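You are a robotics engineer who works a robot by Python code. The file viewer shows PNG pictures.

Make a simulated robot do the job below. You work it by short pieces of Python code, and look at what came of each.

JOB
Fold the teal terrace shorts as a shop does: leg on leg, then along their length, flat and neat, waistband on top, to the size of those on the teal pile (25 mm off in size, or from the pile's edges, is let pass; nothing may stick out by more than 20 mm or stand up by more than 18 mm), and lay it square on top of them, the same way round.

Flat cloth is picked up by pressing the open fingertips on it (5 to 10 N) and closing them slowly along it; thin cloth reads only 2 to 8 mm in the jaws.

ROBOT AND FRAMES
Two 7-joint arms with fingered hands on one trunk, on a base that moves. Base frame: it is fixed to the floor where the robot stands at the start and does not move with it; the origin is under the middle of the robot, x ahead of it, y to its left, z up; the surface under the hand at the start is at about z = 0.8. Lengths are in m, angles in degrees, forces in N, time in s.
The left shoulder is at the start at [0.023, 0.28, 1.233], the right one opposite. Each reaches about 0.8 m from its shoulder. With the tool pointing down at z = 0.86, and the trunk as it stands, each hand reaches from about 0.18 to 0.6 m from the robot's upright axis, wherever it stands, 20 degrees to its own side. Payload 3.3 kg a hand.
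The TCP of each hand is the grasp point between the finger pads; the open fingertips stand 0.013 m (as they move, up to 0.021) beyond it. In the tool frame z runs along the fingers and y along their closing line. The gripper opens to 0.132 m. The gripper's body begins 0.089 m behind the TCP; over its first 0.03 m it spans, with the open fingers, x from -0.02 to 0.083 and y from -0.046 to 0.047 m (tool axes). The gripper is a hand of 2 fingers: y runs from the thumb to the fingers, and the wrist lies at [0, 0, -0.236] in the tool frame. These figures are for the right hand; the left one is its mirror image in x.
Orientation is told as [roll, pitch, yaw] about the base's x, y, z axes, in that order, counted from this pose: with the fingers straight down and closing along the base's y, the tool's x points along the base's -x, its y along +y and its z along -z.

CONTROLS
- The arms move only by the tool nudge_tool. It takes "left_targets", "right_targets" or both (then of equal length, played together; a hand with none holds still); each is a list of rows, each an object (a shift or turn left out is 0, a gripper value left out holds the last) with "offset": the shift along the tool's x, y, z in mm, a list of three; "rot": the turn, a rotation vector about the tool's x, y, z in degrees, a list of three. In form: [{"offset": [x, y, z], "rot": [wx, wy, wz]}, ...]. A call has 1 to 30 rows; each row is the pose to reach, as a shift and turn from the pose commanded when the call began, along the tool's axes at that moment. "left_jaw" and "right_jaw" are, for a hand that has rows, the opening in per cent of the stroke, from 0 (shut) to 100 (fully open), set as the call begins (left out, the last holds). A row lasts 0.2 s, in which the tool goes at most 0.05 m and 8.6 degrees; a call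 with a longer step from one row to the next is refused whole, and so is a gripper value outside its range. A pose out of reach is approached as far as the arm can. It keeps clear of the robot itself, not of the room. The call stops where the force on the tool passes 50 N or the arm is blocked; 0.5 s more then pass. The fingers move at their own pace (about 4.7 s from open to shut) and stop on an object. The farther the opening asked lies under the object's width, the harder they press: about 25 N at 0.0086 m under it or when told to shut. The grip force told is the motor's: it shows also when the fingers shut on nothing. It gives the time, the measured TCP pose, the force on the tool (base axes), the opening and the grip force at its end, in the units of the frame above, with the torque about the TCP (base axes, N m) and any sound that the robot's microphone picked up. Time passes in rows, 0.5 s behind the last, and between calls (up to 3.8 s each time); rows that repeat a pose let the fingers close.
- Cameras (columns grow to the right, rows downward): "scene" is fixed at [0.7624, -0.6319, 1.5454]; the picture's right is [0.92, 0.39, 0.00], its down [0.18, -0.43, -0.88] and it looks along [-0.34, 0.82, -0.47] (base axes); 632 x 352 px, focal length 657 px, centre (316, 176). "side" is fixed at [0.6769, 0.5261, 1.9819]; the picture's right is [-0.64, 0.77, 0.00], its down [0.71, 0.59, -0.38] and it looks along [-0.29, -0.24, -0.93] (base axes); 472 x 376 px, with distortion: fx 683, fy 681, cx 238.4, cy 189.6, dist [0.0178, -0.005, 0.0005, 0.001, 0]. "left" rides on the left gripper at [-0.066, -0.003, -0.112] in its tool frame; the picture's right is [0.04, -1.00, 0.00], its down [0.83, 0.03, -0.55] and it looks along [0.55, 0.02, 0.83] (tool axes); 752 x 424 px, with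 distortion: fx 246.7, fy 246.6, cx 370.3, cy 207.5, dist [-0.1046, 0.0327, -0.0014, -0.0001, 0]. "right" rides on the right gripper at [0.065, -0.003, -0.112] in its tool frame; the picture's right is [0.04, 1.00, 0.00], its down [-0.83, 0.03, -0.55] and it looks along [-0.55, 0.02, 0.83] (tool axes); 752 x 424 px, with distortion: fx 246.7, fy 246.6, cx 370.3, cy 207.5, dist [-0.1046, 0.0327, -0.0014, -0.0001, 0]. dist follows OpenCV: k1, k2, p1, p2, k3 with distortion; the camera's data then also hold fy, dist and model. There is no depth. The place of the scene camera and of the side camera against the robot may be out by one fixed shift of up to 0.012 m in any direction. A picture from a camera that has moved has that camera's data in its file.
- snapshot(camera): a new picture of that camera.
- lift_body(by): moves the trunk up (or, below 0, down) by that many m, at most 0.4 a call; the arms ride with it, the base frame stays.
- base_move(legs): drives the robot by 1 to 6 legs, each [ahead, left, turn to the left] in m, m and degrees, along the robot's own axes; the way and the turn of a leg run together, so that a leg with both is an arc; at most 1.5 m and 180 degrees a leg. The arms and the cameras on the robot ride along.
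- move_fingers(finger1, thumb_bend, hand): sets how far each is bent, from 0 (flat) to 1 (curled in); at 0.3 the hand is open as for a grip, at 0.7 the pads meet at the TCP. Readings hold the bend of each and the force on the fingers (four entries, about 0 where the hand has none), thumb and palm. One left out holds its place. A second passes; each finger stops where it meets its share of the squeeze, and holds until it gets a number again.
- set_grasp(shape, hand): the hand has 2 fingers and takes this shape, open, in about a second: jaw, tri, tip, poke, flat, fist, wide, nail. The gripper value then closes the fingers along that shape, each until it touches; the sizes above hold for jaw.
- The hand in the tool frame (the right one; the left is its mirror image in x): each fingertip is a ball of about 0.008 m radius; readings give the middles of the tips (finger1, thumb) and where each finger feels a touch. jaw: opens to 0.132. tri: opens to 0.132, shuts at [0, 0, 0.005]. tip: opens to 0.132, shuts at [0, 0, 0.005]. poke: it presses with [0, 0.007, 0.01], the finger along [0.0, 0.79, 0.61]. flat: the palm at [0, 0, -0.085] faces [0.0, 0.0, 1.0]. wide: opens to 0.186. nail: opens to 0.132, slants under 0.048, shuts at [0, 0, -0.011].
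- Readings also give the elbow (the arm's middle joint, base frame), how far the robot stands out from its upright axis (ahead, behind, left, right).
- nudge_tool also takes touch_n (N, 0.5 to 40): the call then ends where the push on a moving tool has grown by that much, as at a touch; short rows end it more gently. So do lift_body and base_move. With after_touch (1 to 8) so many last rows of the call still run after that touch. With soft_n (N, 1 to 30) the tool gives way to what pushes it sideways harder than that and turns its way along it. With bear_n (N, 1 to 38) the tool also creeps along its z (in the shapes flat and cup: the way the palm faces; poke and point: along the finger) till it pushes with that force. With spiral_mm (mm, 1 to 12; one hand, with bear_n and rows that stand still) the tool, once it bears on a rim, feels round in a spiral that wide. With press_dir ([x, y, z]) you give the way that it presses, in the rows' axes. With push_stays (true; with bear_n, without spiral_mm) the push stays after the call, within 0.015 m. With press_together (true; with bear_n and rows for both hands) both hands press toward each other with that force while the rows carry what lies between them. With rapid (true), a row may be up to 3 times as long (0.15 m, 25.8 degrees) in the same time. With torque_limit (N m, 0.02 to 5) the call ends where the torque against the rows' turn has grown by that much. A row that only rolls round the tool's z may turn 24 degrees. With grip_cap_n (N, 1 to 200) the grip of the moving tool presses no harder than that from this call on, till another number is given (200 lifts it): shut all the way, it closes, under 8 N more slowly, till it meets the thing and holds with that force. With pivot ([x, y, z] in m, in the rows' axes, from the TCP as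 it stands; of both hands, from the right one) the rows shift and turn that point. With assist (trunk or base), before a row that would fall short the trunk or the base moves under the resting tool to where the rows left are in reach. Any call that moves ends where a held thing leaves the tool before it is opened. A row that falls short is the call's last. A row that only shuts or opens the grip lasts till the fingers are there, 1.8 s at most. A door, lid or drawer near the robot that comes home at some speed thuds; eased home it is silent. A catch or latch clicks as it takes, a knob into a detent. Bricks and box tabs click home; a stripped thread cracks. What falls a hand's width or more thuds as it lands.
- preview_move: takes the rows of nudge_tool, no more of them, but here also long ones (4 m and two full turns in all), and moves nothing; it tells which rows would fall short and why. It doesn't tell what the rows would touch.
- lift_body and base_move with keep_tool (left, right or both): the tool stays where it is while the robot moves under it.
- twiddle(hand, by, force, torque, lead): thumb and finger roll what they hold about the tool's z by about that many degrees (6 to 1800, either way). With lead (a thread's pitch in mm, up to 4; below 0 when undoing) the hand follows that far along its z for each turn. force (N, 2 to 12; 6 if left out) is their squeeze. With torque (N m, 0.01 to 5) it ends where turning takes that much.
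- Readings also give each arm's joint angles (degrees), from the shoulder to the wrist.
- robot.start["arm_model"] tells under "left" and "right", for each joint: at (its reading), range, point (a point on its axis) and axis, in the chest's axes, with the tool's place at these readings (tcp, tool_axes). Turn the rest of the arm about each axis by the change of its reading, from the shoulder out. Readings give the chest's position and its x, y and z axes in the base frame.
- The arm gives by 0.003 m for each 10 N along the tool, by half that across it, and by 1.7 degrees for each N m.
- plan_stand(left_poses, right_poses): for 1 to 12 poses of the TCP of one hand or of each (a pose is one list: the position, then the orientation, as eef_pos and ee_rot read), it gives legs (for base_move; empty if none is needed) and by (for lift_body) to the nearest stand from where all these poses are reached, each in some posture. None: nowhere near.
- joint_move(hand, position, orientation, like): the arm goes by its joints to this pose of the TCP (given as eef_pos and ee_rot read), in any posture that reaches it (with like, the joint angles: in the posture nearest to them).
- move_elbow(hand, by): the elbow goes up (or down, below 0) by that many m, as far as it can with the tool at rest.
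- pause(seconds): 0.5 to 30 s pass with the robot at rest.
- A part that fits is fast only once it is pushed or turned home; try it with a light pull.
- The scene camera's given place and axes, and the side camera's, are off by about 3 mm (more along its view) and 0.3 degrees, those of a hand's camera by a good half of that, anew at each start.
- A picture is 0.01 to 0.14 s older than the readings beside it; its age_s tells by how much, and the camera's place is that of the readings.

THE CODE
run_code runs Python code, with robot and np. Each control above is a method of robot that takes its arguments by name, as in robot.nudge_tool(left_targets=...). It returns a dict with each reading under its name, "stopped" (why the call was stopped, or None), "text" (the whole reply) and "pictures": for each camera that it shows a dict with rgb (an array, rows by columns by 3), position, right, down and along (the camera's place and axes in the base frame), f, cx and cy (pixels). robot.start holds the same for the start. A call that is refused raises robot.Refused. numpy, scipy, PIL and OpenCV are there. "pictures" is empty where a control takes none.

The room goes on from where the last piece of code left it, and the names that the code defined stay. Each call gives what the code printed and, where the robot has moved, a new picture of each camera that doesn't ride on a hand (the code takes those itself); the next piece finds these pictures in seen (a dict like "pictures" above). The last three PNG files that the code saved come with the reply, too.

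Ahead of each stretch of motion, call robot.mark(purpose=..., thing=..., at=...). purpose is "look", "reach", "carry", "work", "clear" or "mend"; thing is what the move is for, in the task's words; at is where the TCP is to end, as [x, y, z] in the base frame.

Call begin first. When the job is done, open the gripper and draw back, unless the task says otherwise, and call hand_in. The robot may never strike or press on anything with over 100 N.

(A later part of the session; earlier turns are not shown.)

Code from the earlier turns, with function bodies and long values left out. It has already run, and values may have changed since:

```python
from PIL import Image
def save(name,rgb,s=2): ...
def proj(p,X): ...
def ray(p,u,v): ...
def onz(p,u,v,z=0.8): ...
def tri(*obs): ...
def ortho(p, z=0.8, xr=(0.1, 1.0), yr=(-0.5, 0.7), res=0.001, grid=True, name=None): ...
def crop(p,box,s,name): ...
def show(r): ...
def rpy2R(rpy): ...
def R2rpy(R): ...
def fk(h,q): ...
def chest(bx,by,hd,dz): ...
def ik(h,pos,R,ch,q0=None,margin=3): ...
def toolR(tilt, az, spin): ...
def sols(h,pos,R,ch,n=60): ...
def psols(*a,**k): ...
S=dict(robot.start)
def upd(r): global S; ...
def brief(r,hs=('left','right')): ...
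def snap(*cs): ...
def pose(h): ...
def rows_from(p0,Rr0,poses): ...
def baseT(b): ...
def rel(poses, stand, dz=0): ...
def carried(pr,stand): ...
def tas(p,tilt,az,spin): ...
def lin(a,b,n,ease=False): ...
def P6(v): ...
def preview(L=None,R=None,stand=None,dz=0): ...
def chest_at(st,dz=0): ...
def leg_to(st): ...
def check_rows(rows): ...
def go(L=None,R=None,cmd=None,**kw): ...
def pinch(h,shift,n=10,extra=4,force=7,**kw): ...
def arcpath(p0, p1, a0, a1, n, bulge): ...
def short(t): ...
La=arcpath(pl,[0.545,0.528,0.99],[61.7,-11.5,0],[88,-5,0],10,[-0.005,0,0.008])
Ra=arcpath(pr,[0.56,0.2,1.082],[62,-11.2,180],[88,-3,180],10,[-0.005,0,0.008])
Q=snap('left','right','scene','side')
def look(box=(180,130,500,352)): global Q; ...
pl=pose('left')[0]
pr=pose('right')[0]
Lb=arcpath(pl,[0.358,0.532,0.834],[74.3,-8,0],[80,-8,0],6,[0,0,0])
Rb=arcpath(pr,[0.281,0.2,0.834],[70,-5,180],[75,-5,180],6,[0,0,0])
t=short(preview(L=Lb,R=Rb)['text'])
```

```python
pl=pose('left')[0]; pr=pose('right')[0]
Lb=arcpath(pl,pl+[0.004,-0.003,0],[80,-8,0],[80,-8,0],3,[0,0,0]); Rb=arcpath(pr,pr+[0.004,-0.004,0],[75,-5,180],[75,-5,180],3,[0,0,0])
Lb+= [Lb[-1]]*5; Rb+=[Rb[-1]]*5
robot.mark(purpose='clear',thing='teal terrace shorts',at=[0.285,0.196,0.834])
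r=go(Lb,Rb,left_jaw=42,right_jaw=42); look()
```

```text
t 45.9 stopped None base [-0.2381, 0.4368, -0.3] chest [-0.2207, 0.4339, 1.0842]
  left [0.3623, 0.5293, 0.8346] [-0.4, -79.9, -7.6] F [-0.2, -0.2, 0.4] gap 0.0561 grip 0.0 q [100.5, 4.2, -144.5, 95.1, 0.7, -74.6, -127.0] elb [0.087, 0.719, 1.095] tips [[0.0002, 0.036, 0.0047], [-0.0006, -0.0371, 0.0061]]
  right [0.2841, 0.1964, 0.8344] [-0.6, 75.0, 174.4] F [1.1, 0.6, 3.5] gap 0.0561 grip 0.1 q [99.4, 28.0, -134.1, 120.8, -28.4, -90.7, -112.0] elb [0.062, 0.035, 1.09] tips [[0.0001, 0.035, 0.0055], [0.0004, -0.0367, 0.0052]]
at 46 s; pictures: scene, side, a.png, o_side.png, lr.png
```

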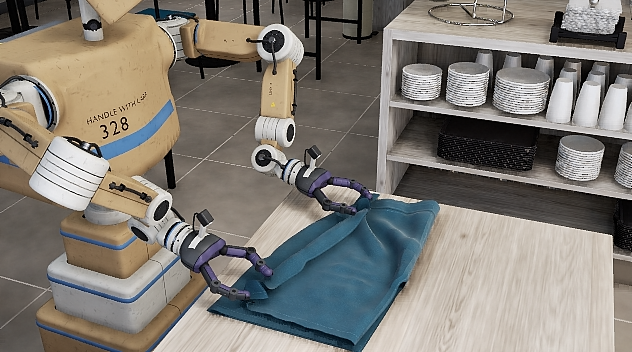

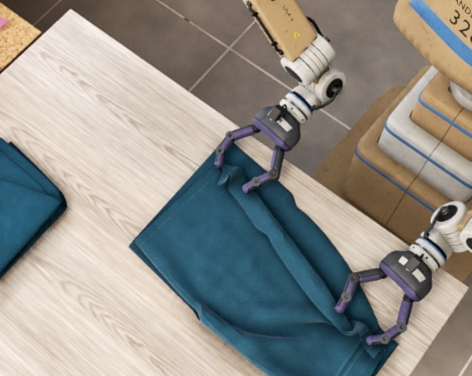

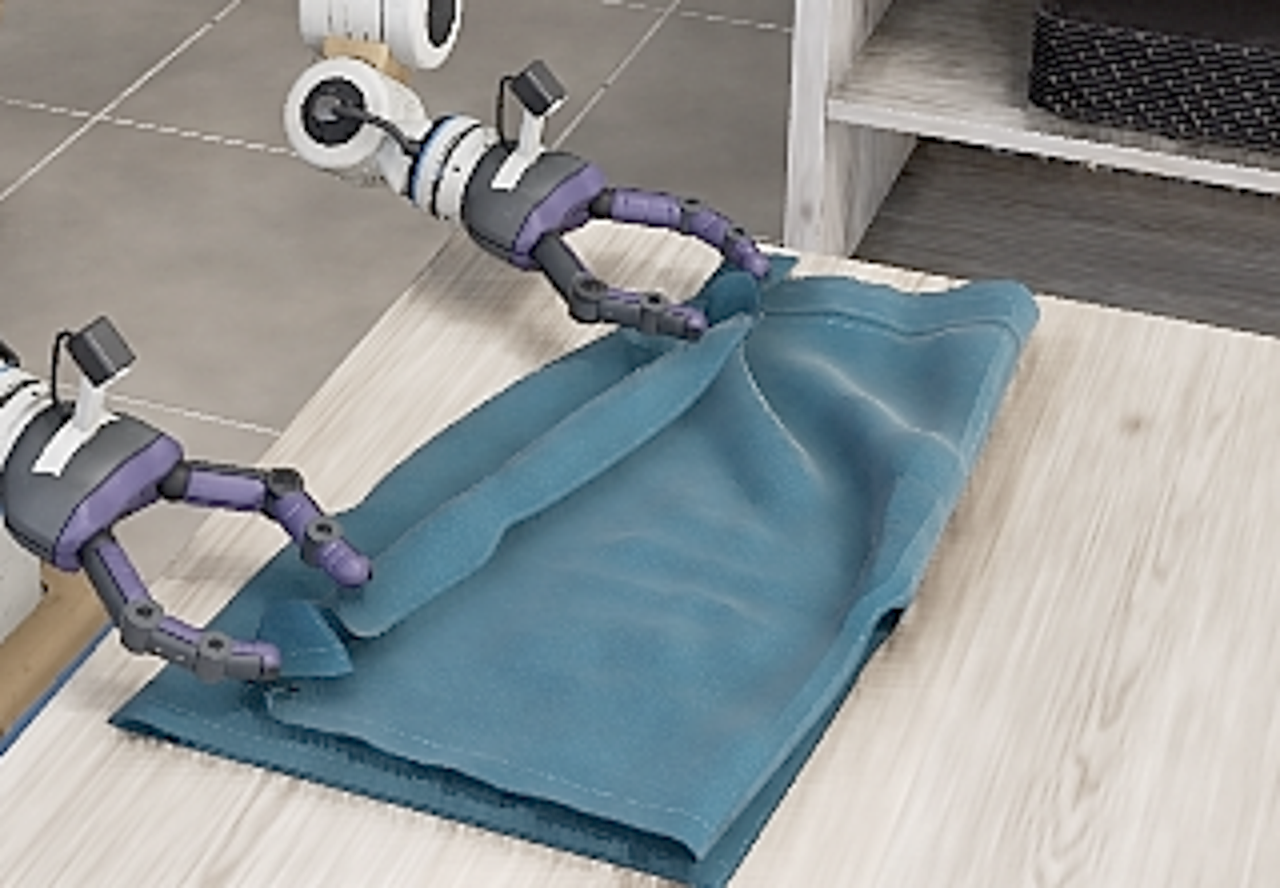

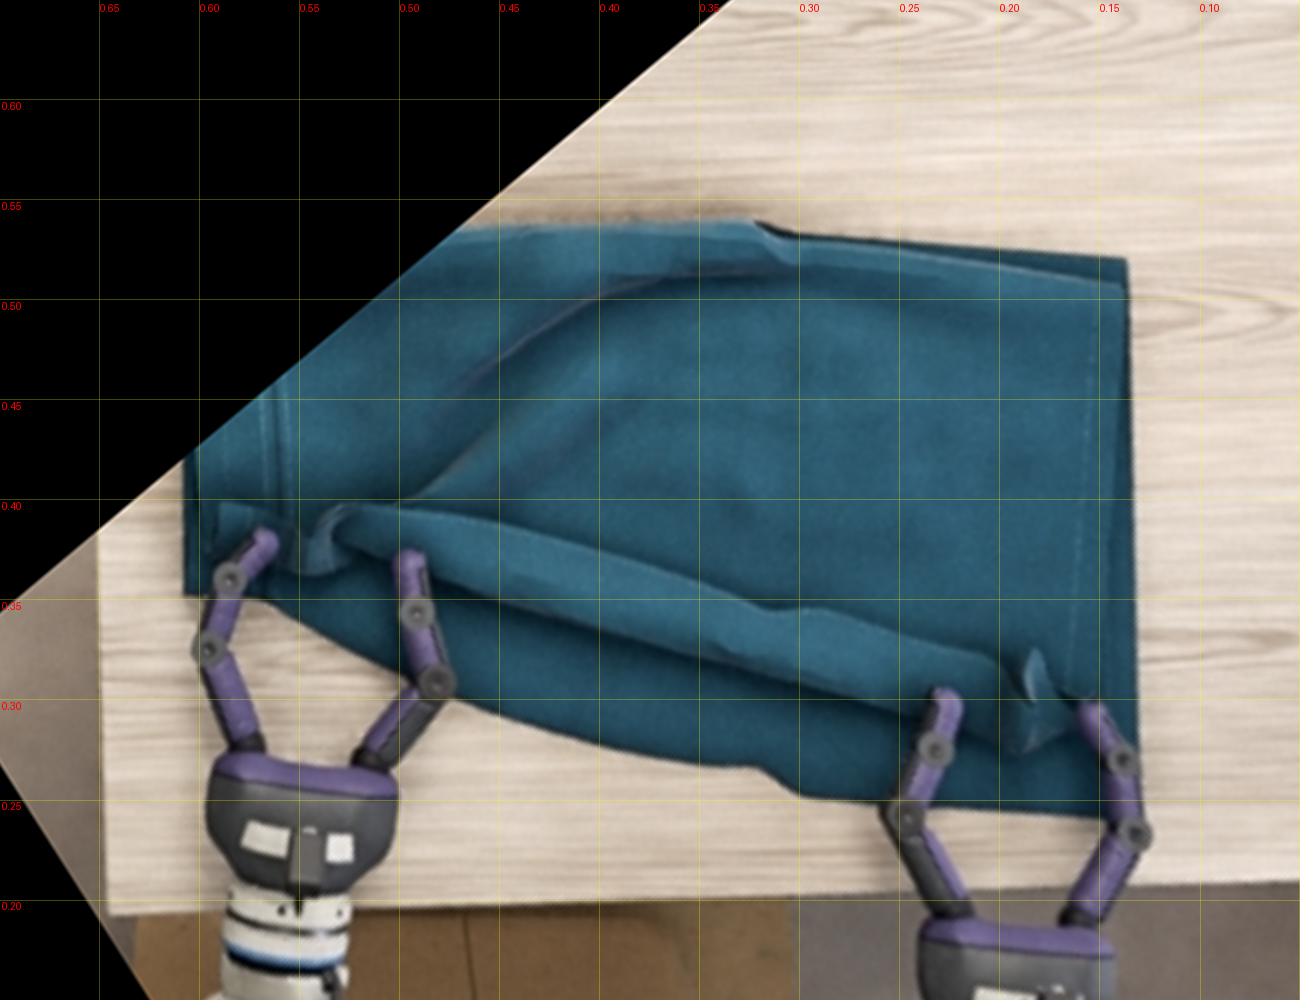

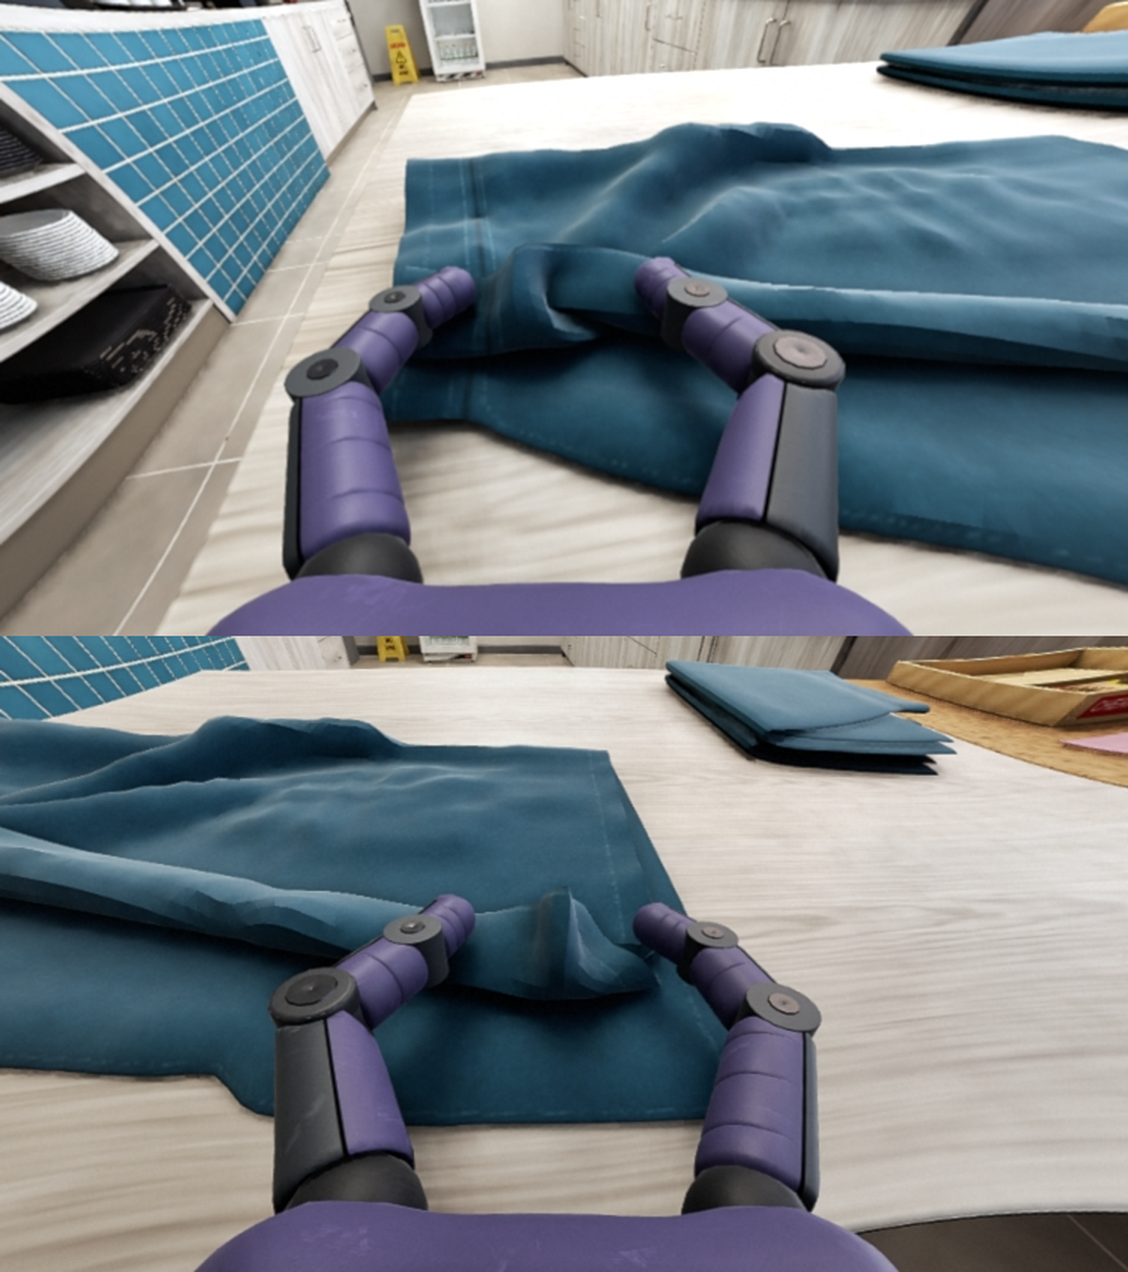

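```python
crop(Q['side'],(190,130,420,376),5,'b.png')
crop(Q['right'],(60,120,480,300),3,'c.png')
st=(-0.10,0.38,0)
d=np.array([st[0]-S['robot x, y, heading'][0],st[1]-S['robot x, y, heading'][1],0]); print(d)
pl=pose('left')[0]; pr=pose('right')[0]
Lh=np.array([0.45,0.35,0.89]); Rh=np.array([0.34,0.237,0.89])
La=arcpath(pl,Lh-d,[80,-8,0],[25,-25,0],12,[-0.005,0.02,0.015]); Ra=arcpath(pr,Rh-d,[75,-5,180],[0,-17,180],12,[0,0,0.02])
Lc=arcpath(Lh,[0.45,0.35,0.815],[25,-25,0],[25,-25,0],3,[0,0,0])+[tas([0.45,0.35,0.815],25,-25,0)]*5
Rc=arcpath(Rh,[0.34,0.237,0.82],[0,-17,180],[0,-17,180],3,[0,0,0])+arcpath([0.34,0.237,0.82],[0.22,0.237,0.82],[0,-17,180],[0,-4,180],5,[0,0,0])
print(short(preview(L=La+rel(Lc,st),R=Ra+rel(Rc,st))['text']))
```

```text
[ 0.1381 -0.0568  0.    ]
right hand would fall short: row 3, 4, 5, 6, 7, 8, 9, 10, 11, 12, 13, 14, 15, 16, 17, 18, 19, 20 (row 3: joint
at 46 s; pictures: scene, side, b.png, c.png
```

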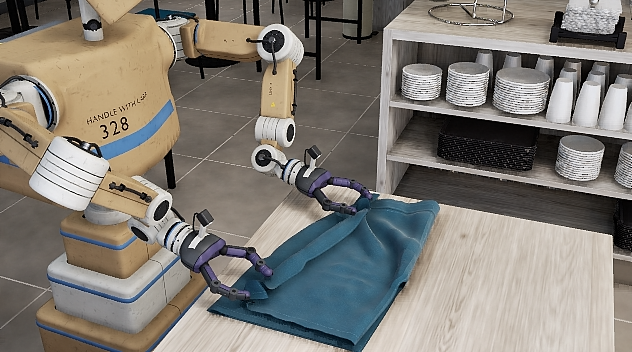

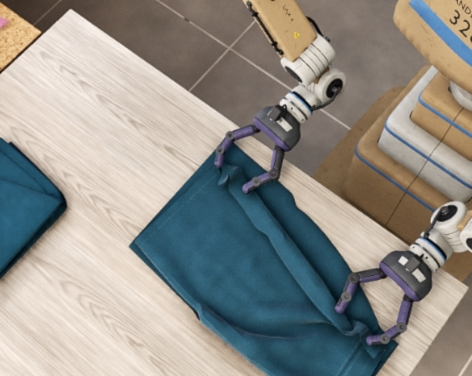

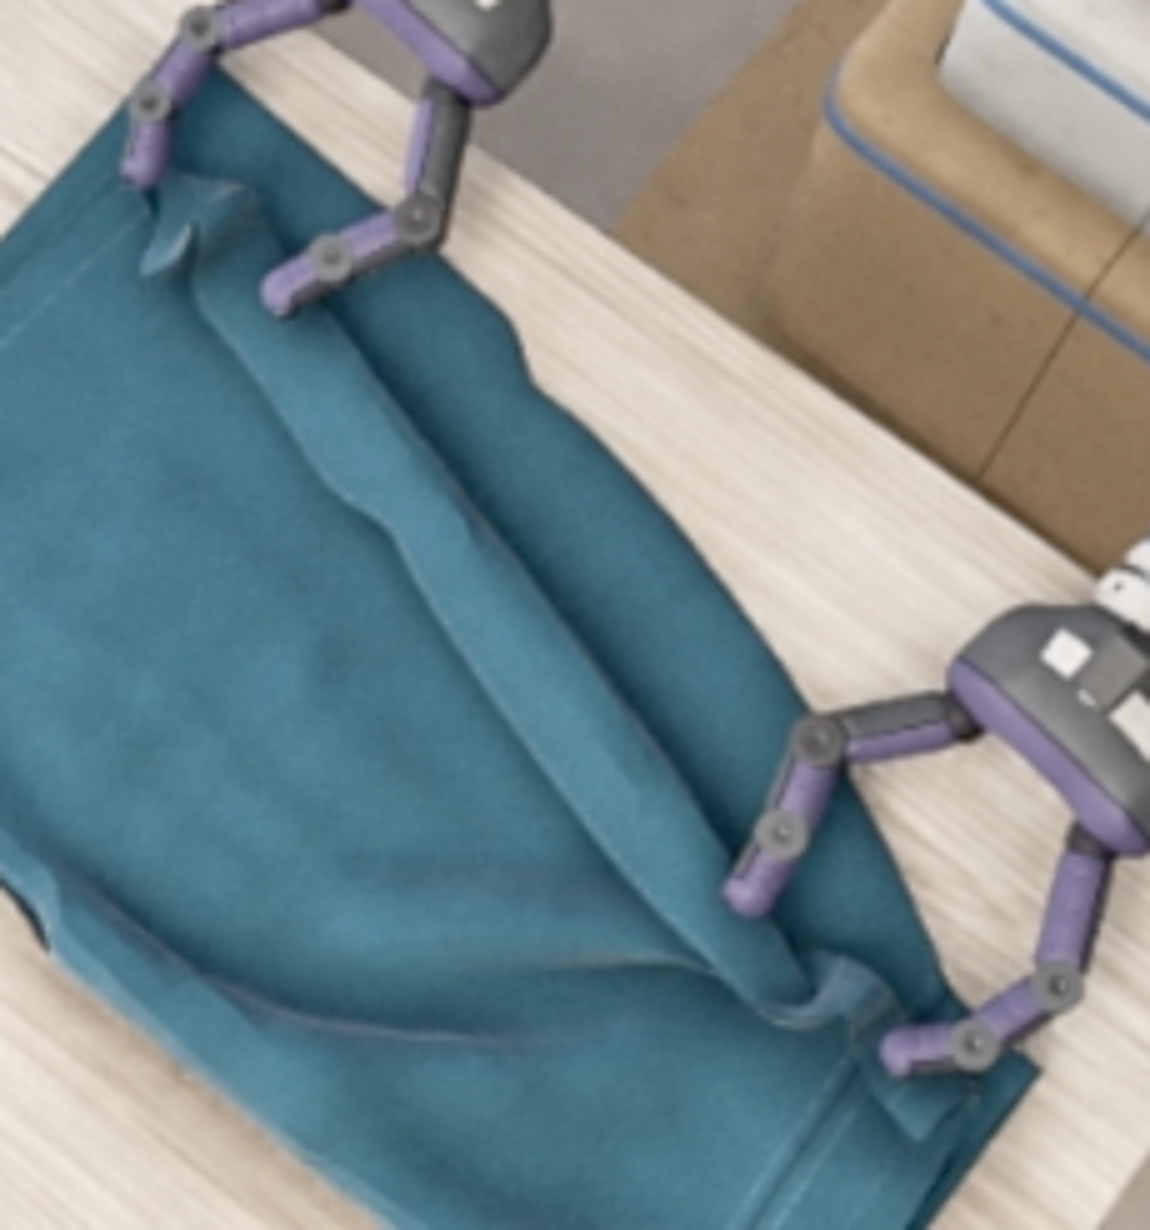

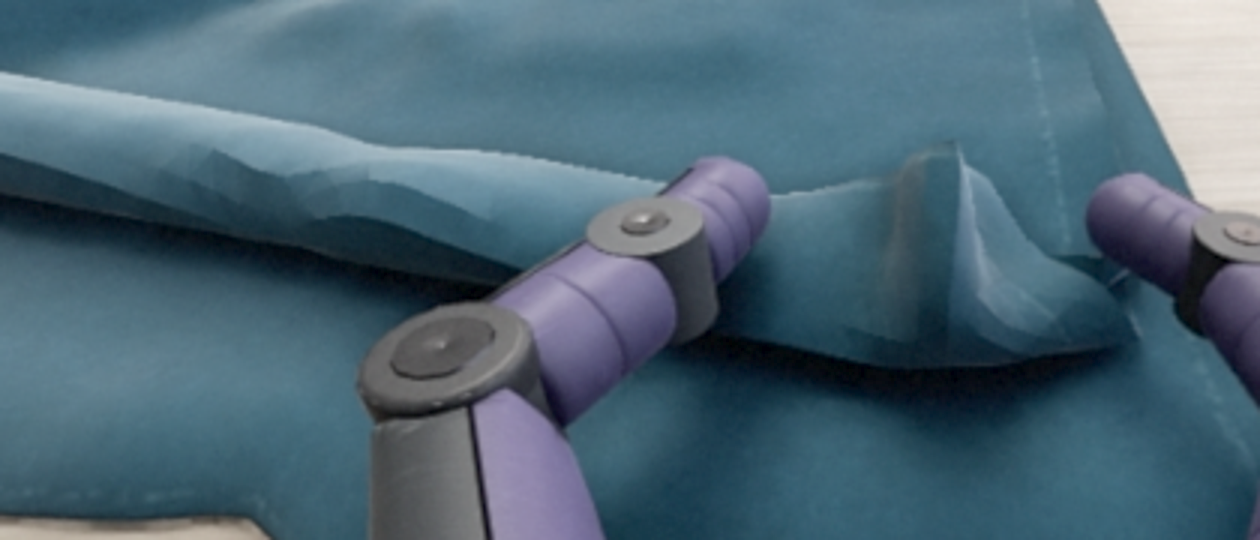

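```python
print('notch in',tri((Q['side'],266,234),(Q['scene'],305.5,261.5),(Q['right'],181.7,169)))
print('notch out',tri((Q['side'],257,228),(Q['scene'],302,271),(Q['right'],222,170.5)))
print('ridge tip',tri((Q['side'],219,185),(Q['scene'],268,298.5),(Q['right'],378,167.5)))
print('wb corner',tri((Q['side'],374,358),(Q['scene'],379,194.5)))
print('crotch',tri((Q['side'],199.5,319),(Q['scene'],405.5,282)))
def path(keys,ns):
    # keys: rows of x,y,z,tilt,az,spin; a smooth spline through them, ns rows per leg
    from scipy.interpolate import PchipInterpolator
    t=np.r_[0,np.cumsum(ns)]; f=PchipInterpolator(t,np.array(keys,float))
    return [P6(f(i)) for i in range(1,t[-1]+1)]
for st in [(-0.10,0.38,0),(-0.13,0.36,-5),(-0.14,0.34,-8)]:
    def back(v):
        p,R=rel([P6(v)],st)[0]; return [*p,v[3],v[4]-st[2]+S['robot x, y, heading'][2],v[5]]
    Le=back([0.45,0.35,0.89,25,-25,0]); Re=back([0.34,0.237,0.89,0,-17,180])
    La=path([[*pl,80,-8,0],[pl[0]-0.01,pl[1],0.875,55,-15,0],Le],[5,8]); Ra=path([[*pr,75,-5,180],[pr[0]-0.005,pr[1],0.875,42,-8,180],Re],[5,8])
    print(st,np.round(Le,3),np.round(Re,3),preview(L=La+rel(Lc,st),R=Ra+rel(Rc,st))['text'].split('fingertips')[0])
```

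```text
notch in (array([0.3422, 0.3205, 0.8116]), [0.0075, 0.0028, 0.0094])
notch out (array([0.3448, 0.2974, 0.8053]), [0.0046, 0.0027, 0.0061])
ridge tip (array([0.3292, 0.1867, 0.8146]), [0.0013, 0.0013, 0.0012])
wb corner (array([0.4039, 0.5897, 0.8293]), [0.0001, 0.0001])
crotch (array([0.5396, 0.3238, 0.8148]), [0.0008, 0.0008])
(-0.1, 0.38, 0) [  0.312   0.404   0.89   25.    -25.3     0.   ] [  0.201   0.291   0.89    0.    -17.3   180.   ] right hand would fall short: row 2, 3, 4, 5, 6, 7, 8, 9, 10, 11, 12, 13, 14, 15, 16, 17, 18, 19, 20, 21 (row 2: joint 7 at its end (1 is at the shoulder); short by 0.003 m and 2.0 degrees; another posture of the arm reaches the last pose; with assist the robot looks for a place from which the rows are in reach)
left 
(-0.13, 0.36, -5) [  0.341   0.474   0.89   25.    -20.3     0.   ] [  0.24    0.353   0.89    0.    -12.3   180.   ] right hand would fall short: row 2, 3, 4, 5, 6, 7, 8, 9, 10, 11, 12, 13, 14, 15, 16, 17, 18, 19, 20, 21 (row 2: joint 7 at its end (1 is at the shoulder); short by 0.003 m and 2.0 degrees; another posture of the arm reaches the last pose; with assist the robot looks for a place from which the rows are in reach)
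left 
(-0.14, 0.34, -8) [  0.345   0.526   0.89   25.    -17.3     0.   ] [  0.251   0.399   0.89    0.     -9.3   180.   ] right hand would fall short: row 2, 3, 4, 5, 6, 7, 8, 9, 10, 11, 12, 13, 14, 15, 16, 17, 18, 19, 20, 21 (row 2: joint 7 at its end (1 is at the shoulder); short by 0.003 m and 2.0 degrees; another posture of the arm reaches the last pose; with assist the robot looks for a place from which the rows are in reach)
left
at 46 s; pictures: scene, side
```

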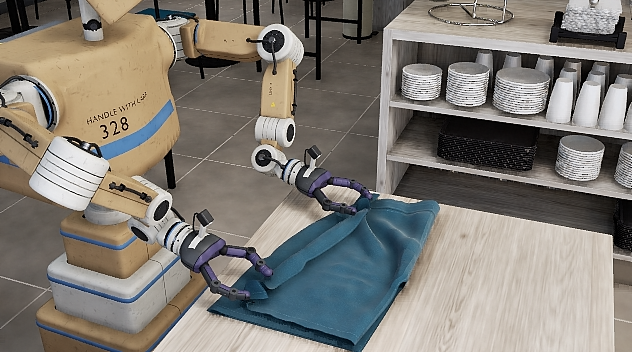

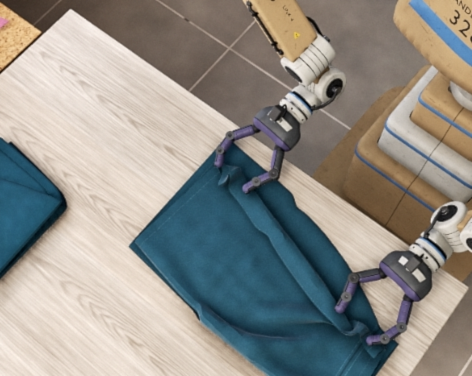

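```python
st=(-0.10,0.38,0)
Le=back([0.45,0.35,0.89,25,-25,0])
La=path([[*pl,80,-8,0],[pl[0]-0.01,pl[1],0.875,55,-15,0],Le],[5,8])
ch=chest_at(S['robot x, y, heading']); q=np.array(S['right_joint angles'])
for p,R in Ra[:13:2]:
    q,e1,e2=ik('right',p,R,ch,q); print(q.round(),round(e1,1))
for keys,ns in [([[*pr,75,-5,180],[pr[0],pr[1],0.88,70,-8,170],[0.27,0.22,0.92,40,-10,110],back([0.34,0.237,0.89,0,-17,0])],[3,8,14]),
                ([[*pr,75,-5,180],[pr[0],pr[1],0.88,60,-15,170],[0.27,0.22,0.92,35,-20,110],back([0.34,0.237,0.89,0,-17,0])],[4,8,14]),
                ([[*pr,75,-5,180],[pr[0],pr[1],0.90,70,-15,180],[0.27,0.22,0.92,35,-20,170],back([0.34,0.237,0.89,0,-17,180])],[4,8,8]),
                ([[*pr,75,-5,180],[pr[0],pr[1],0.88,55,-5,150],[0.27,0.22,0.92,30,-10,150],back([0.34,0.237,0.89,0,-17,180])],[4,8,8])]:
    Ra=path(keys,ns); print(preview(R=Ra)['text'].split('fingertips')[0])
```

```text
[  83.   42. -105.  123.  -27.  -84. -140.] 0.0
[ 109.   25. -114.  120.  -81.  -51.  -75.] 0.0
[ 113.   29. -107.  114.  -78.  -30.  -87.] 0.0
[ 114.   26. -103.  103.  -79.  -14.  -95.] 0.0
[ 115.   15. -103.   86.  -81.    2. -101.] 0.0
[ 117.   -1. -109.   63.  -81.   20. -108.] 0.0
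[ 126.  -20. -144.   54.  -42.   59.  -84.] 3.0
right hand would fall short: row 11, 12, 13, 14, 15, 16, 17, 18, 19, 20, 21, 22, 23, 24, 25 (row 11: joint 6, 7 at its end (1 is at the shoulder); short by 0.007 m and 9.0 degrees; another posture of the arm reaches the last pose; with assist the robot looks for a place from which the rows are in reach)
right 
right hand would fall short: row 8, 9, 10, 11, 12, 13, 14, 15, 16, 17, 18, 19, 20, 21, 22, 23, 24, 25, 26 (row 8: joint 6, 7 at its end (1 is at the shoulder); short by 0.003 m and 2.0 degrees; another posture of the arm reaches the last pose; with assist the robot looks for a place from which the rows are in reach)
right 
right hand would fall short: row 8, 9, 10, 11, 12, 13, 14, 15, 16, 17, 18, 19, 20 (row 8: joint 5, 7 at its end (1 is at the shoulder); short by 0.007 m and 7.0 degrees; another posture of the arm reaches the last pose; with assist the robot looks for a place from which the rows are in reach)
right 
right hand would fall short: row 5, 6, 7, 8, 9, 10, 11, 12, 13, 14, 15, 16, 17, 18, 19, 20 (row 5: joint 7 at its end (1 is at the shoulder); short by 0.008 m and 4.0 degrees; another posture of the arm reaches the last pose; with assist the robot looks for a place from which the rows are in reach)
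right
at 46 s; pictures: scene, side
```

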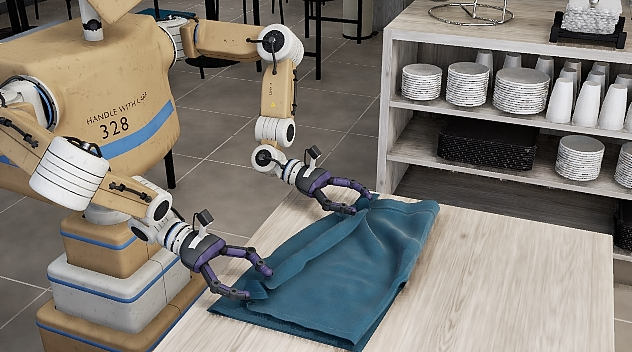

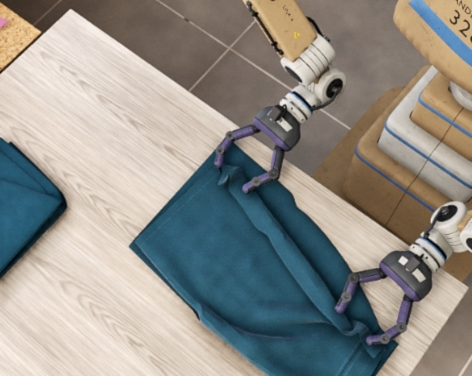

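```python
La=path([[*pl,80,-8,0],[pl[0]+0.01,pl[1],0.87,72,-12,0],[0.43,0.40,0.89,50,-25,0]],[4,8])
for keys,ns in [([[*pr,75,-5,180],[pr[0]+0.025,pr[1],0.865,70,-6,180],[0.34,0.237,0.89,30,-12,180]],[4,8]),
                ([[*pr,75,-5,180],[pr[0]+0.04,pr[1],0.865,70,-6,180],[0.34,0.237,0.89,30,-12,180]],[4,8]),
                ([[*pr,75,-5,180],[pr[0]+0.05,pr[1],0.88,73,-6,180],[0.35,0.237,0.89,30,-12,180]],[4,8])]:
    Ra=path(keys,ns); 
    Lc=arcpath(La[-1][0],[0.45,0.35,0.815],[50,-25,0],[30,-25,0],5,[0,0,0])+[tas([0.45,0.35,0.815],30,-25,0)]*5
    Rc=arcpath(Ra[-1][0],[0.34,0.237,0.82],[30,-12,180],[0,-17,180],5,[0,0,0])+arcpath([0.34,0.237,0.82],[0.22,0.237,0.82],[0,-17,180],[0,-4,180],5,[0,0,0])
    print(preview(L=La+rel([La[-1]]+Lc,st),R=Ra+rel([Ra[-1]]+Rc,st))['text'].split('fingertips')[0])
```

```text
every row is in reach
left 
every row is in reach
left 
every row is in reach
left
at 46 s; pictures: scene, side
```

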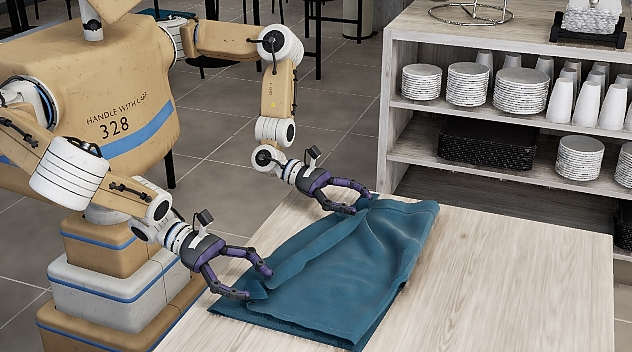

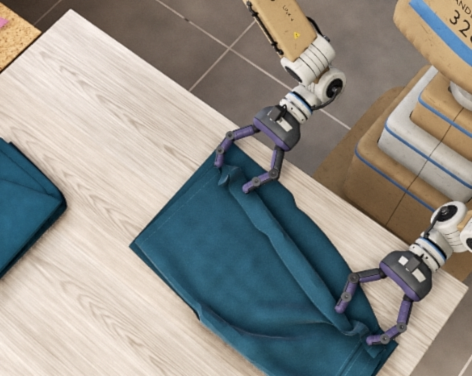

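```python
Ra=path([[*pr,75,-5,180],[pr[0]+0.035,pr[1],0.868,70,-6,180],[0.34,0.237,0.89,30,-12,180]],[4,8])
robot.mark(purpose='mend',thing='teal terrace shorts, stroke out the turned-back edge',at=[0.34,0.237,0.89])
r=go(La,Ra,right_jaw=100)
r=robot.base_move(legs=[leg_to(st)],keep_tool='both'); brief(r)
look()
```

```text
t 50.1 stopped None base [-0.2381, 0.4368, -0.3] chest [-0.2199, 0.4338, 1.0838]
  left [0.4296, 0.4008, 0.8904] [0.1, -50.2, -25.2] F [-0.3, -0.5, -0.5] gap 0.0561 grip 0.1 q [105.6, -9.1, -118.1, 49.4, -34.5, -5.0, -137.0] elb [0.075, 0.644, 1.128] tips [[0.0002, 0.036, 0.0047], [-0.0006, -0.0371, 0.0061]]
  right [0.3411, 0.2372, 0.8896] [0.3, 30.1, 168.0] F [0.3, 0.3, 1.3] gap 0.132 grip 0.0 q [115.4, 13.3, -109.5, 77.8, -73.2, -6.1, -104.0] elb [0.067, 0.113, 1.181] tips [[-0.0001, 0.0742, 0.0047], [-0.0006, -0.0754, 0.0049]]
t 53.8 stopped None base [-0.101, 0.3754, 0.4] chest [-0.0833, 0.3792, 1.0849]
  left [0.4279, 0.4029, 0.8909] [0.0, -50.3, -24.9] F [0.1, -0.7, 0.0] gap 0.0561 grip 0.0 q [115.0, 10.3, -113.3, 105.4, -46.9, -32.0, -114.3] elb [0.206, 0.687, 1.179] tips [[0.0002, 0.036, 0.0047], [-0.0006, -0.0371, 0.0061]]
  right [0.3398, 0.2388, 0.8902] [0.4, 30.2, 168.4] F [-0.1, 0.2, 1.3] gap 0.132 grip 0.0 q [121.4, 9.2, -103.7, 115.1, -84.3, -6.2, -63.6] elb [0.196, 0.081, 1.214] tips [[-0.0001, 0.0742, 0.0047], [-0.0006, -0.0754, 0.0049]]
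at 54 s; pictures: scene, side, a.png, o_side.png, lr.png
```

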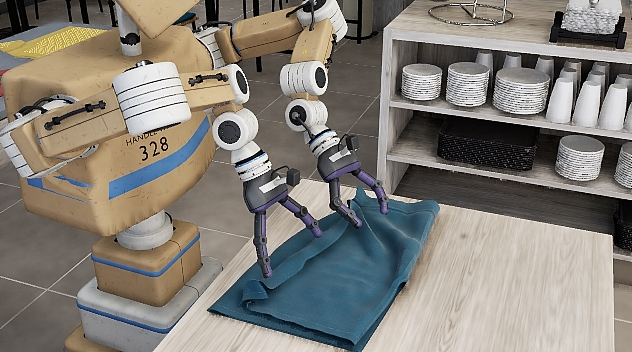

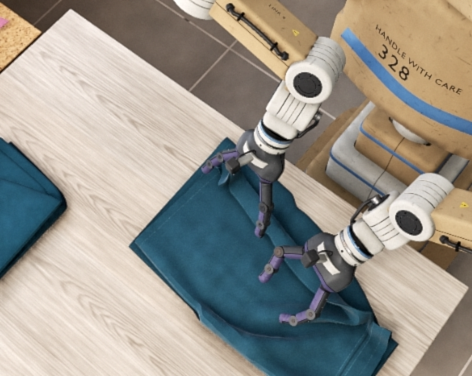

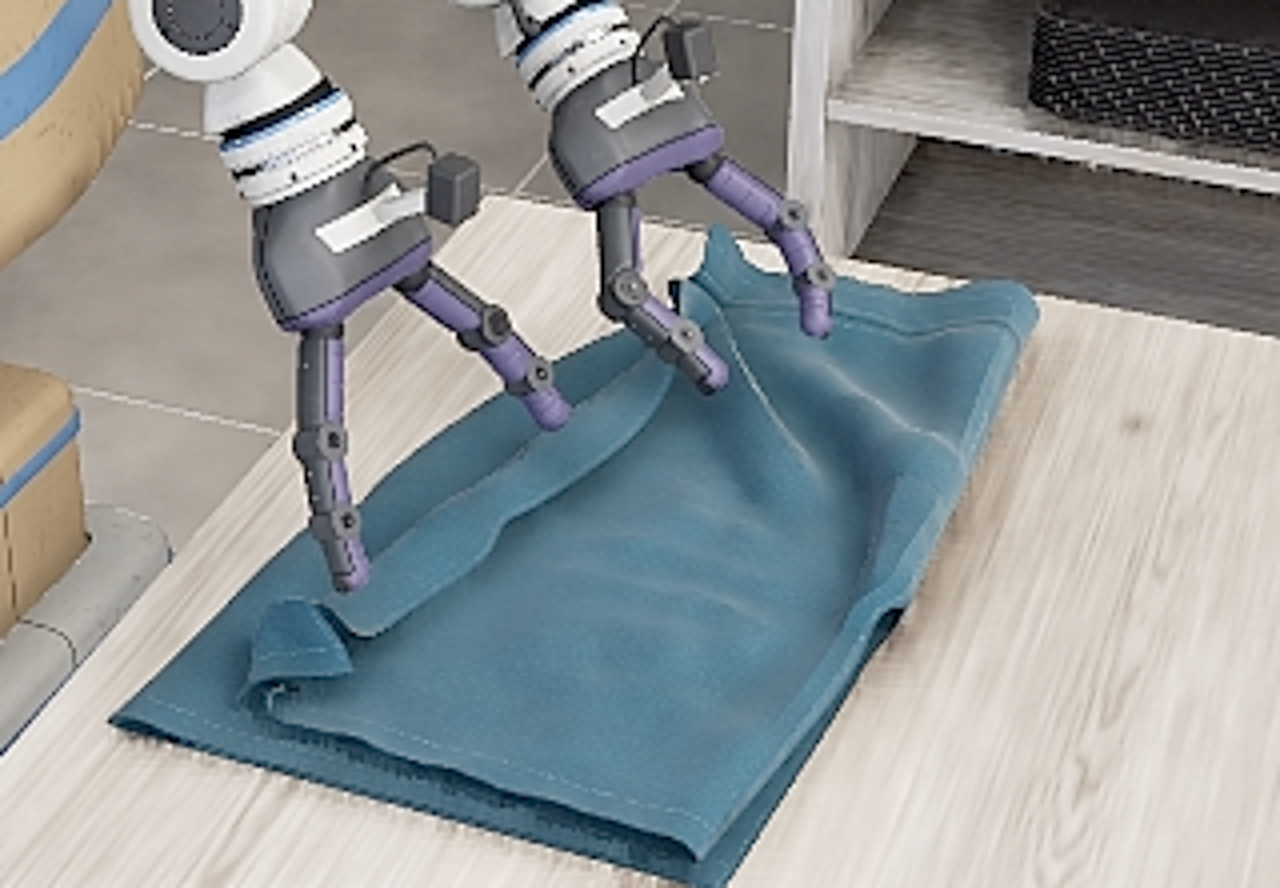

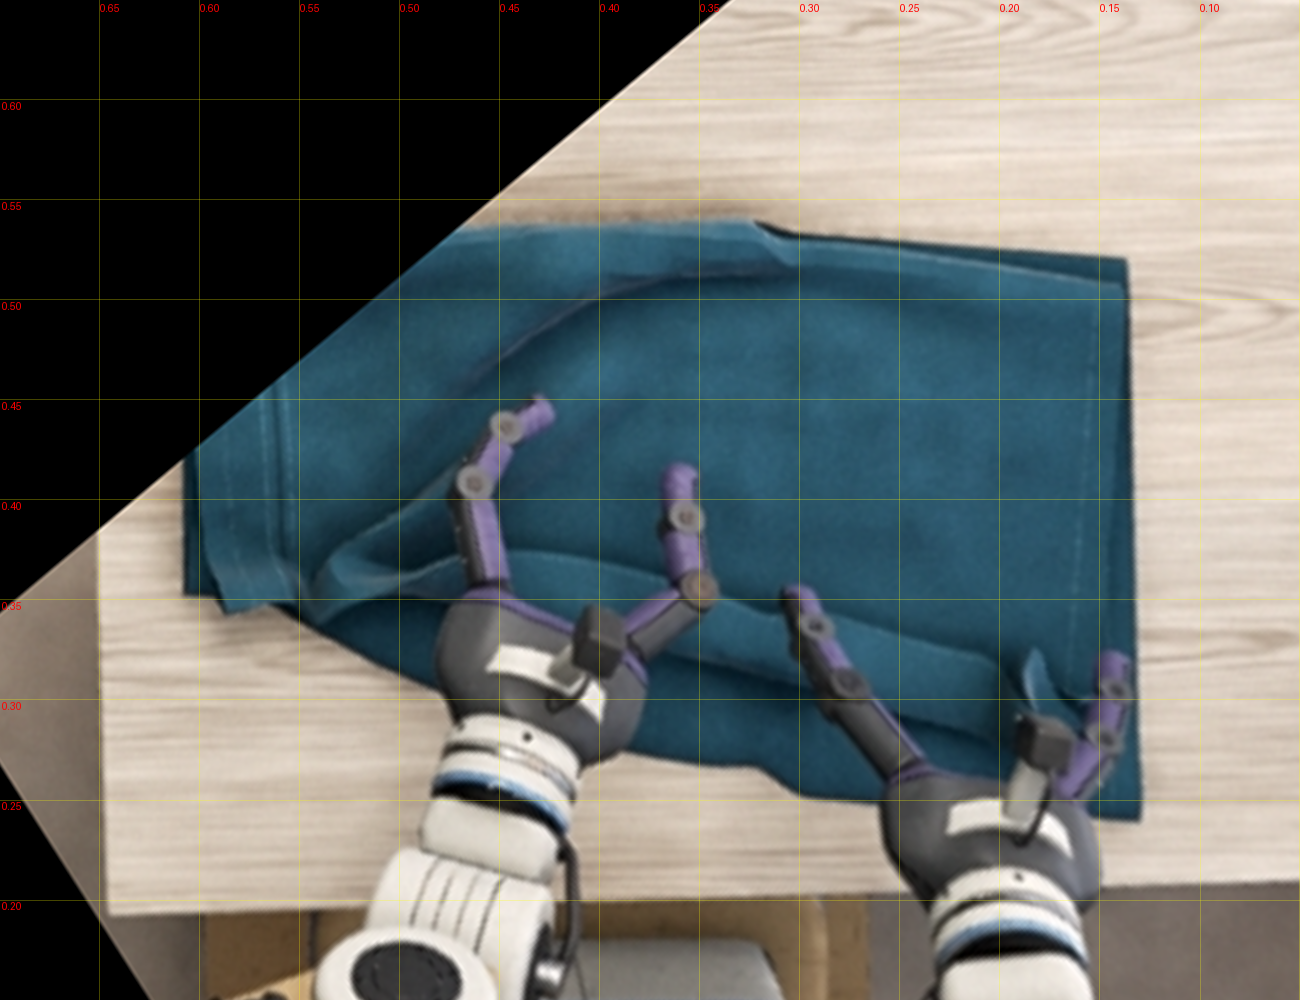

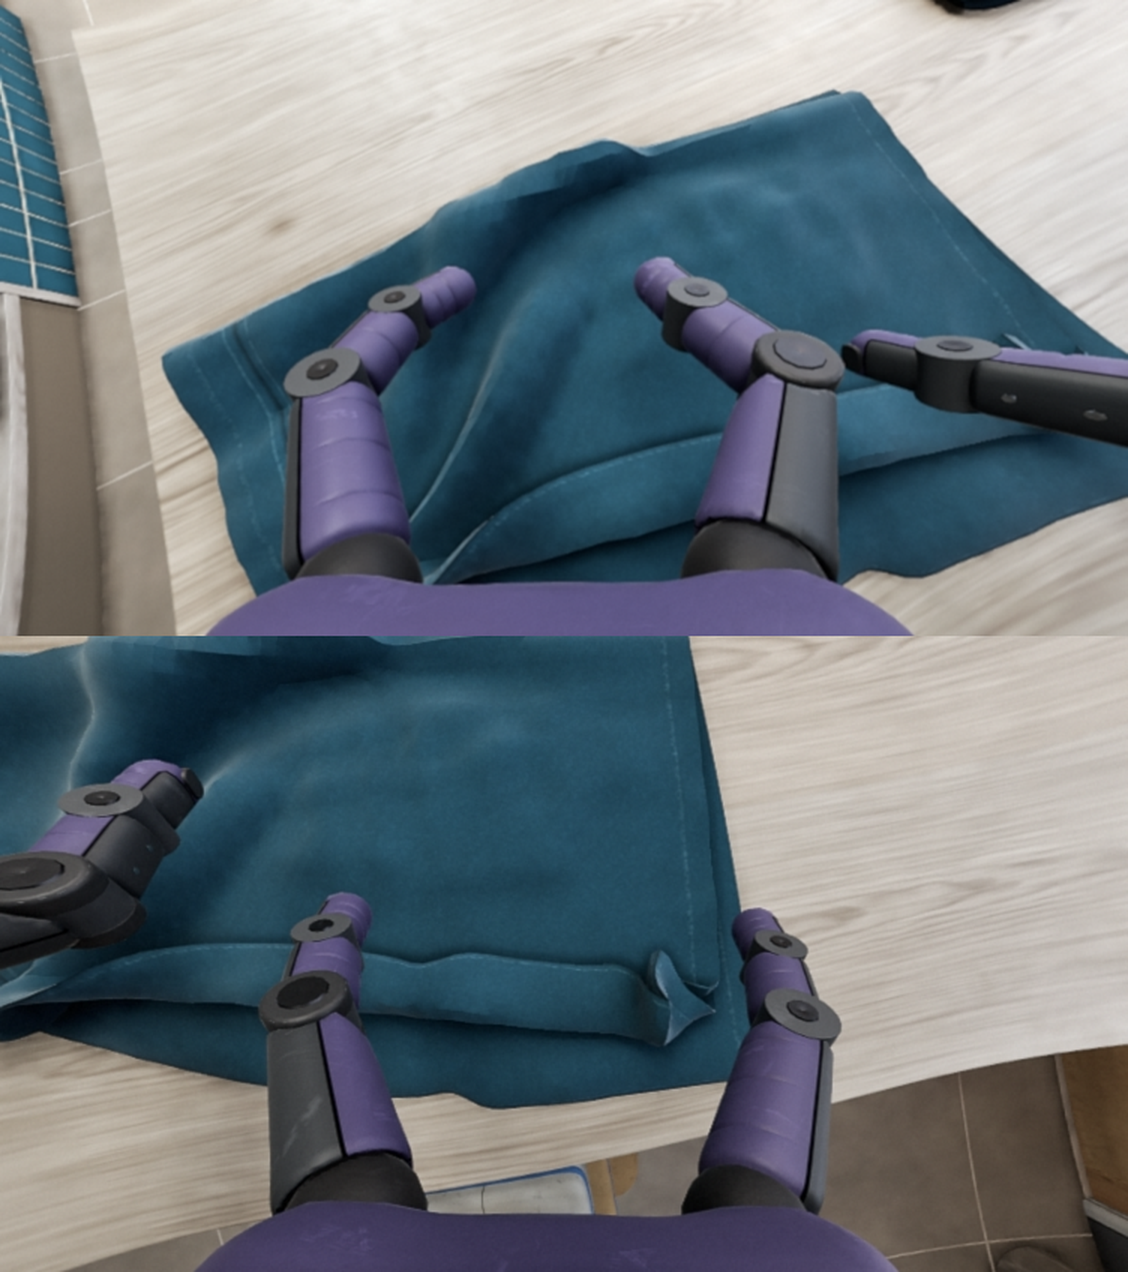

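```python
crop(Q['right'],(380,170,540,300),7,'b.png')
ortho(Q['right'],z=0.81,xr=(0.15,0.55),yr=(0.05,0.6),res=0.0005,name='o_right.png')
crop(Q['scene'],(200,260,320,340),9,'a.png')
```

```text
at 54 s; pictures: b.png, o_right.png, a.png
```

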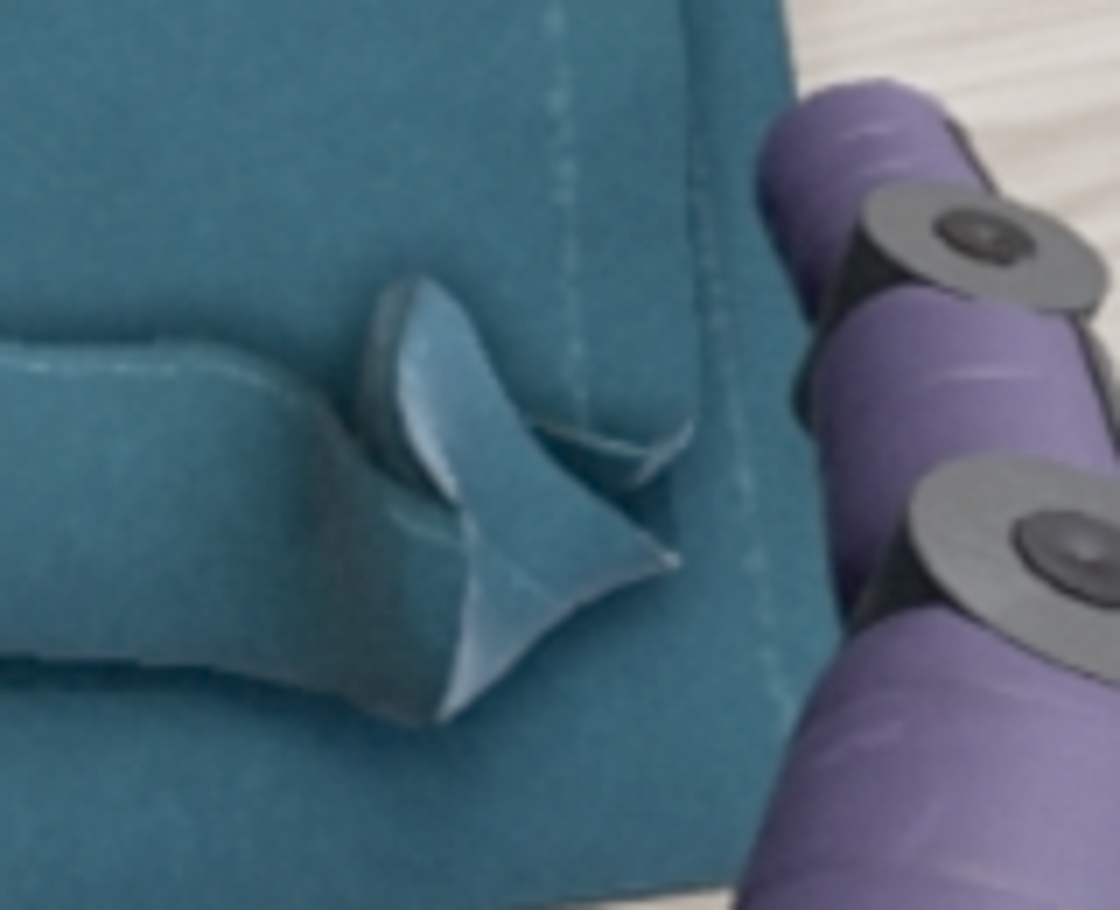

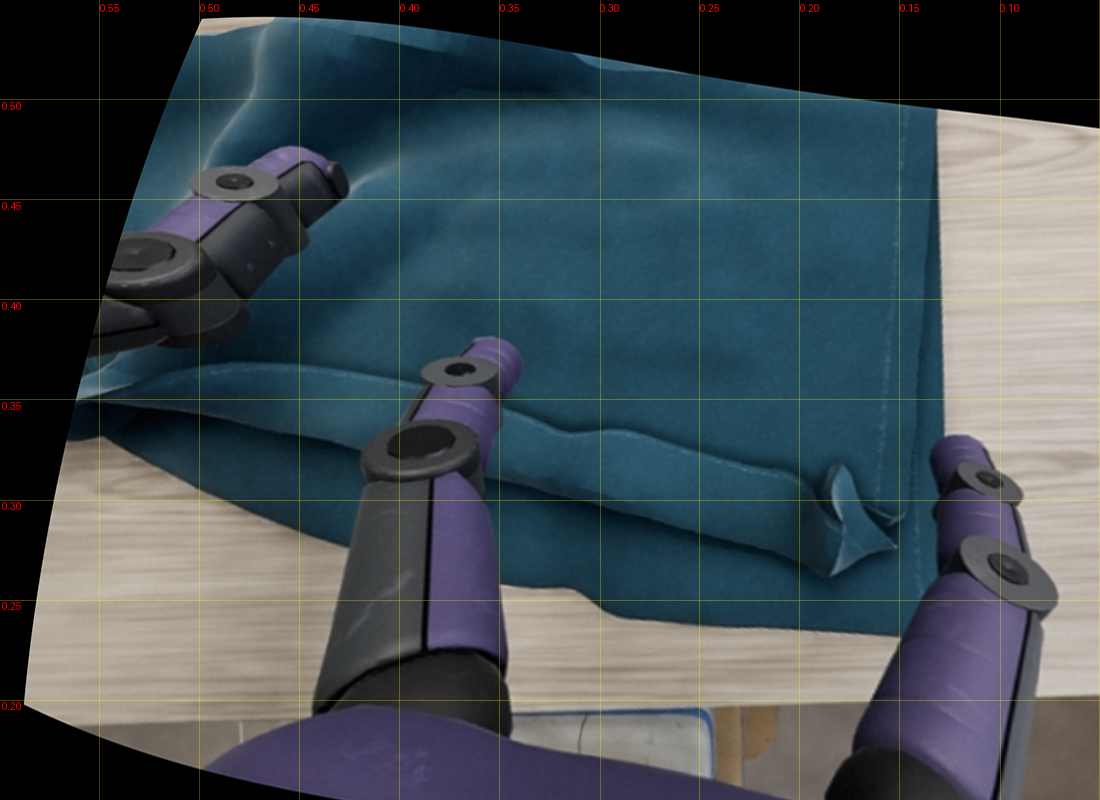

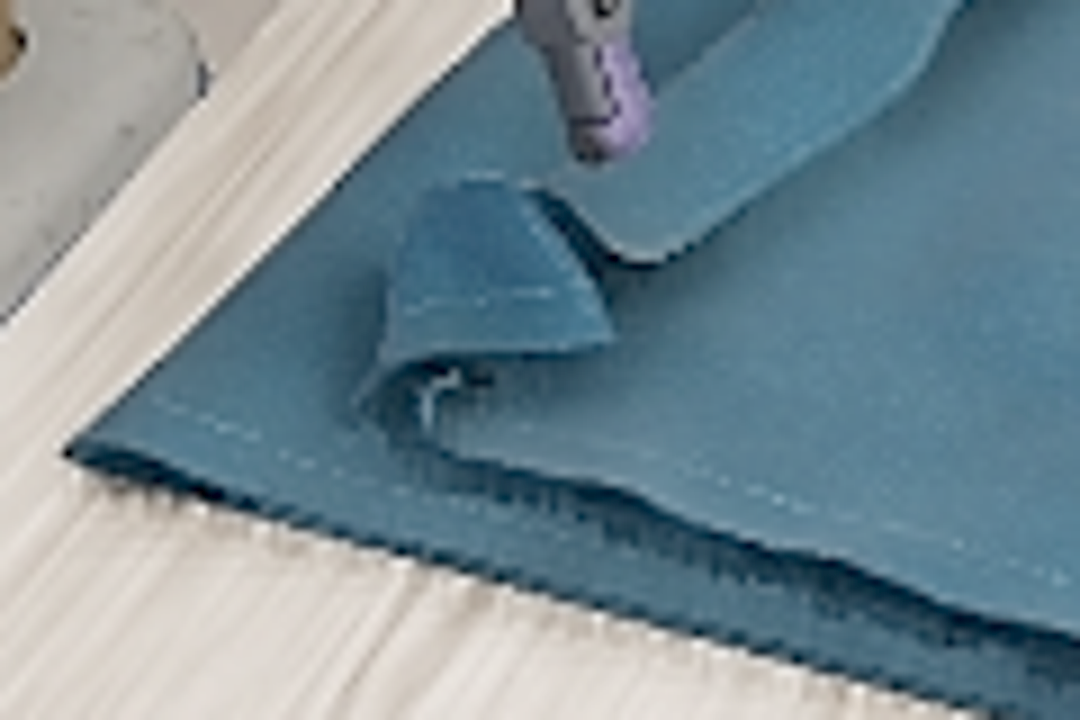

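```python
pl=pose('left')[0]; pr=pose('right')[0]
Lc=path([[*pl,50.3,-25,0],[0.46,0.352,0.838,22,-15,0]],[7]); Rc=path([[*pr,30.2,-11.6,180],[0.352,0.257,0.842,0,-11,180]],[7])
Ld=arcpath(Lc[-1][0],[0.46,0.352,0.808],[22,-15,0],[22,-15,0],12,[0,0,0])
Rs=arcpath(Rc[-1][0],[0.352,0.257,0.82],[0,-11,180],[0,-11,180],2,[0,0,0])+arcpath([0.352,0.257,0.82],[0.228,0.235,0.82],[0,-11,180],[0,-4,180],8,[0,0,0])
t=short(preview(L=Lc+Ld[-10:],R=Rc+Rs)['text']); print(t); assert 'every' in t
robot.mark(purpose='mend',thing='teal terrace shorts, hold the top leg',at=[0.46,0.352,0.818])
r=go(Lc,Rc)
r=go(L=Ld,touch_n=4)
look()
```

```text
left hand would fall short: row 7, 8, 9, 10, 11, 12, 13, 14, 15, 16, 17 (row 7: the arm would meet the robot's
Traceback (most recent call last):
  File "code38", line 6, in <module>
    t=short(preview(L=Lc+Ld[-10:],R=Rc+Rs)['text']); print(t); assert 'every' in t
                                                                      ^^^^^^^^^^^^
AssertionError
at 54 s; pictures: scene, side
```

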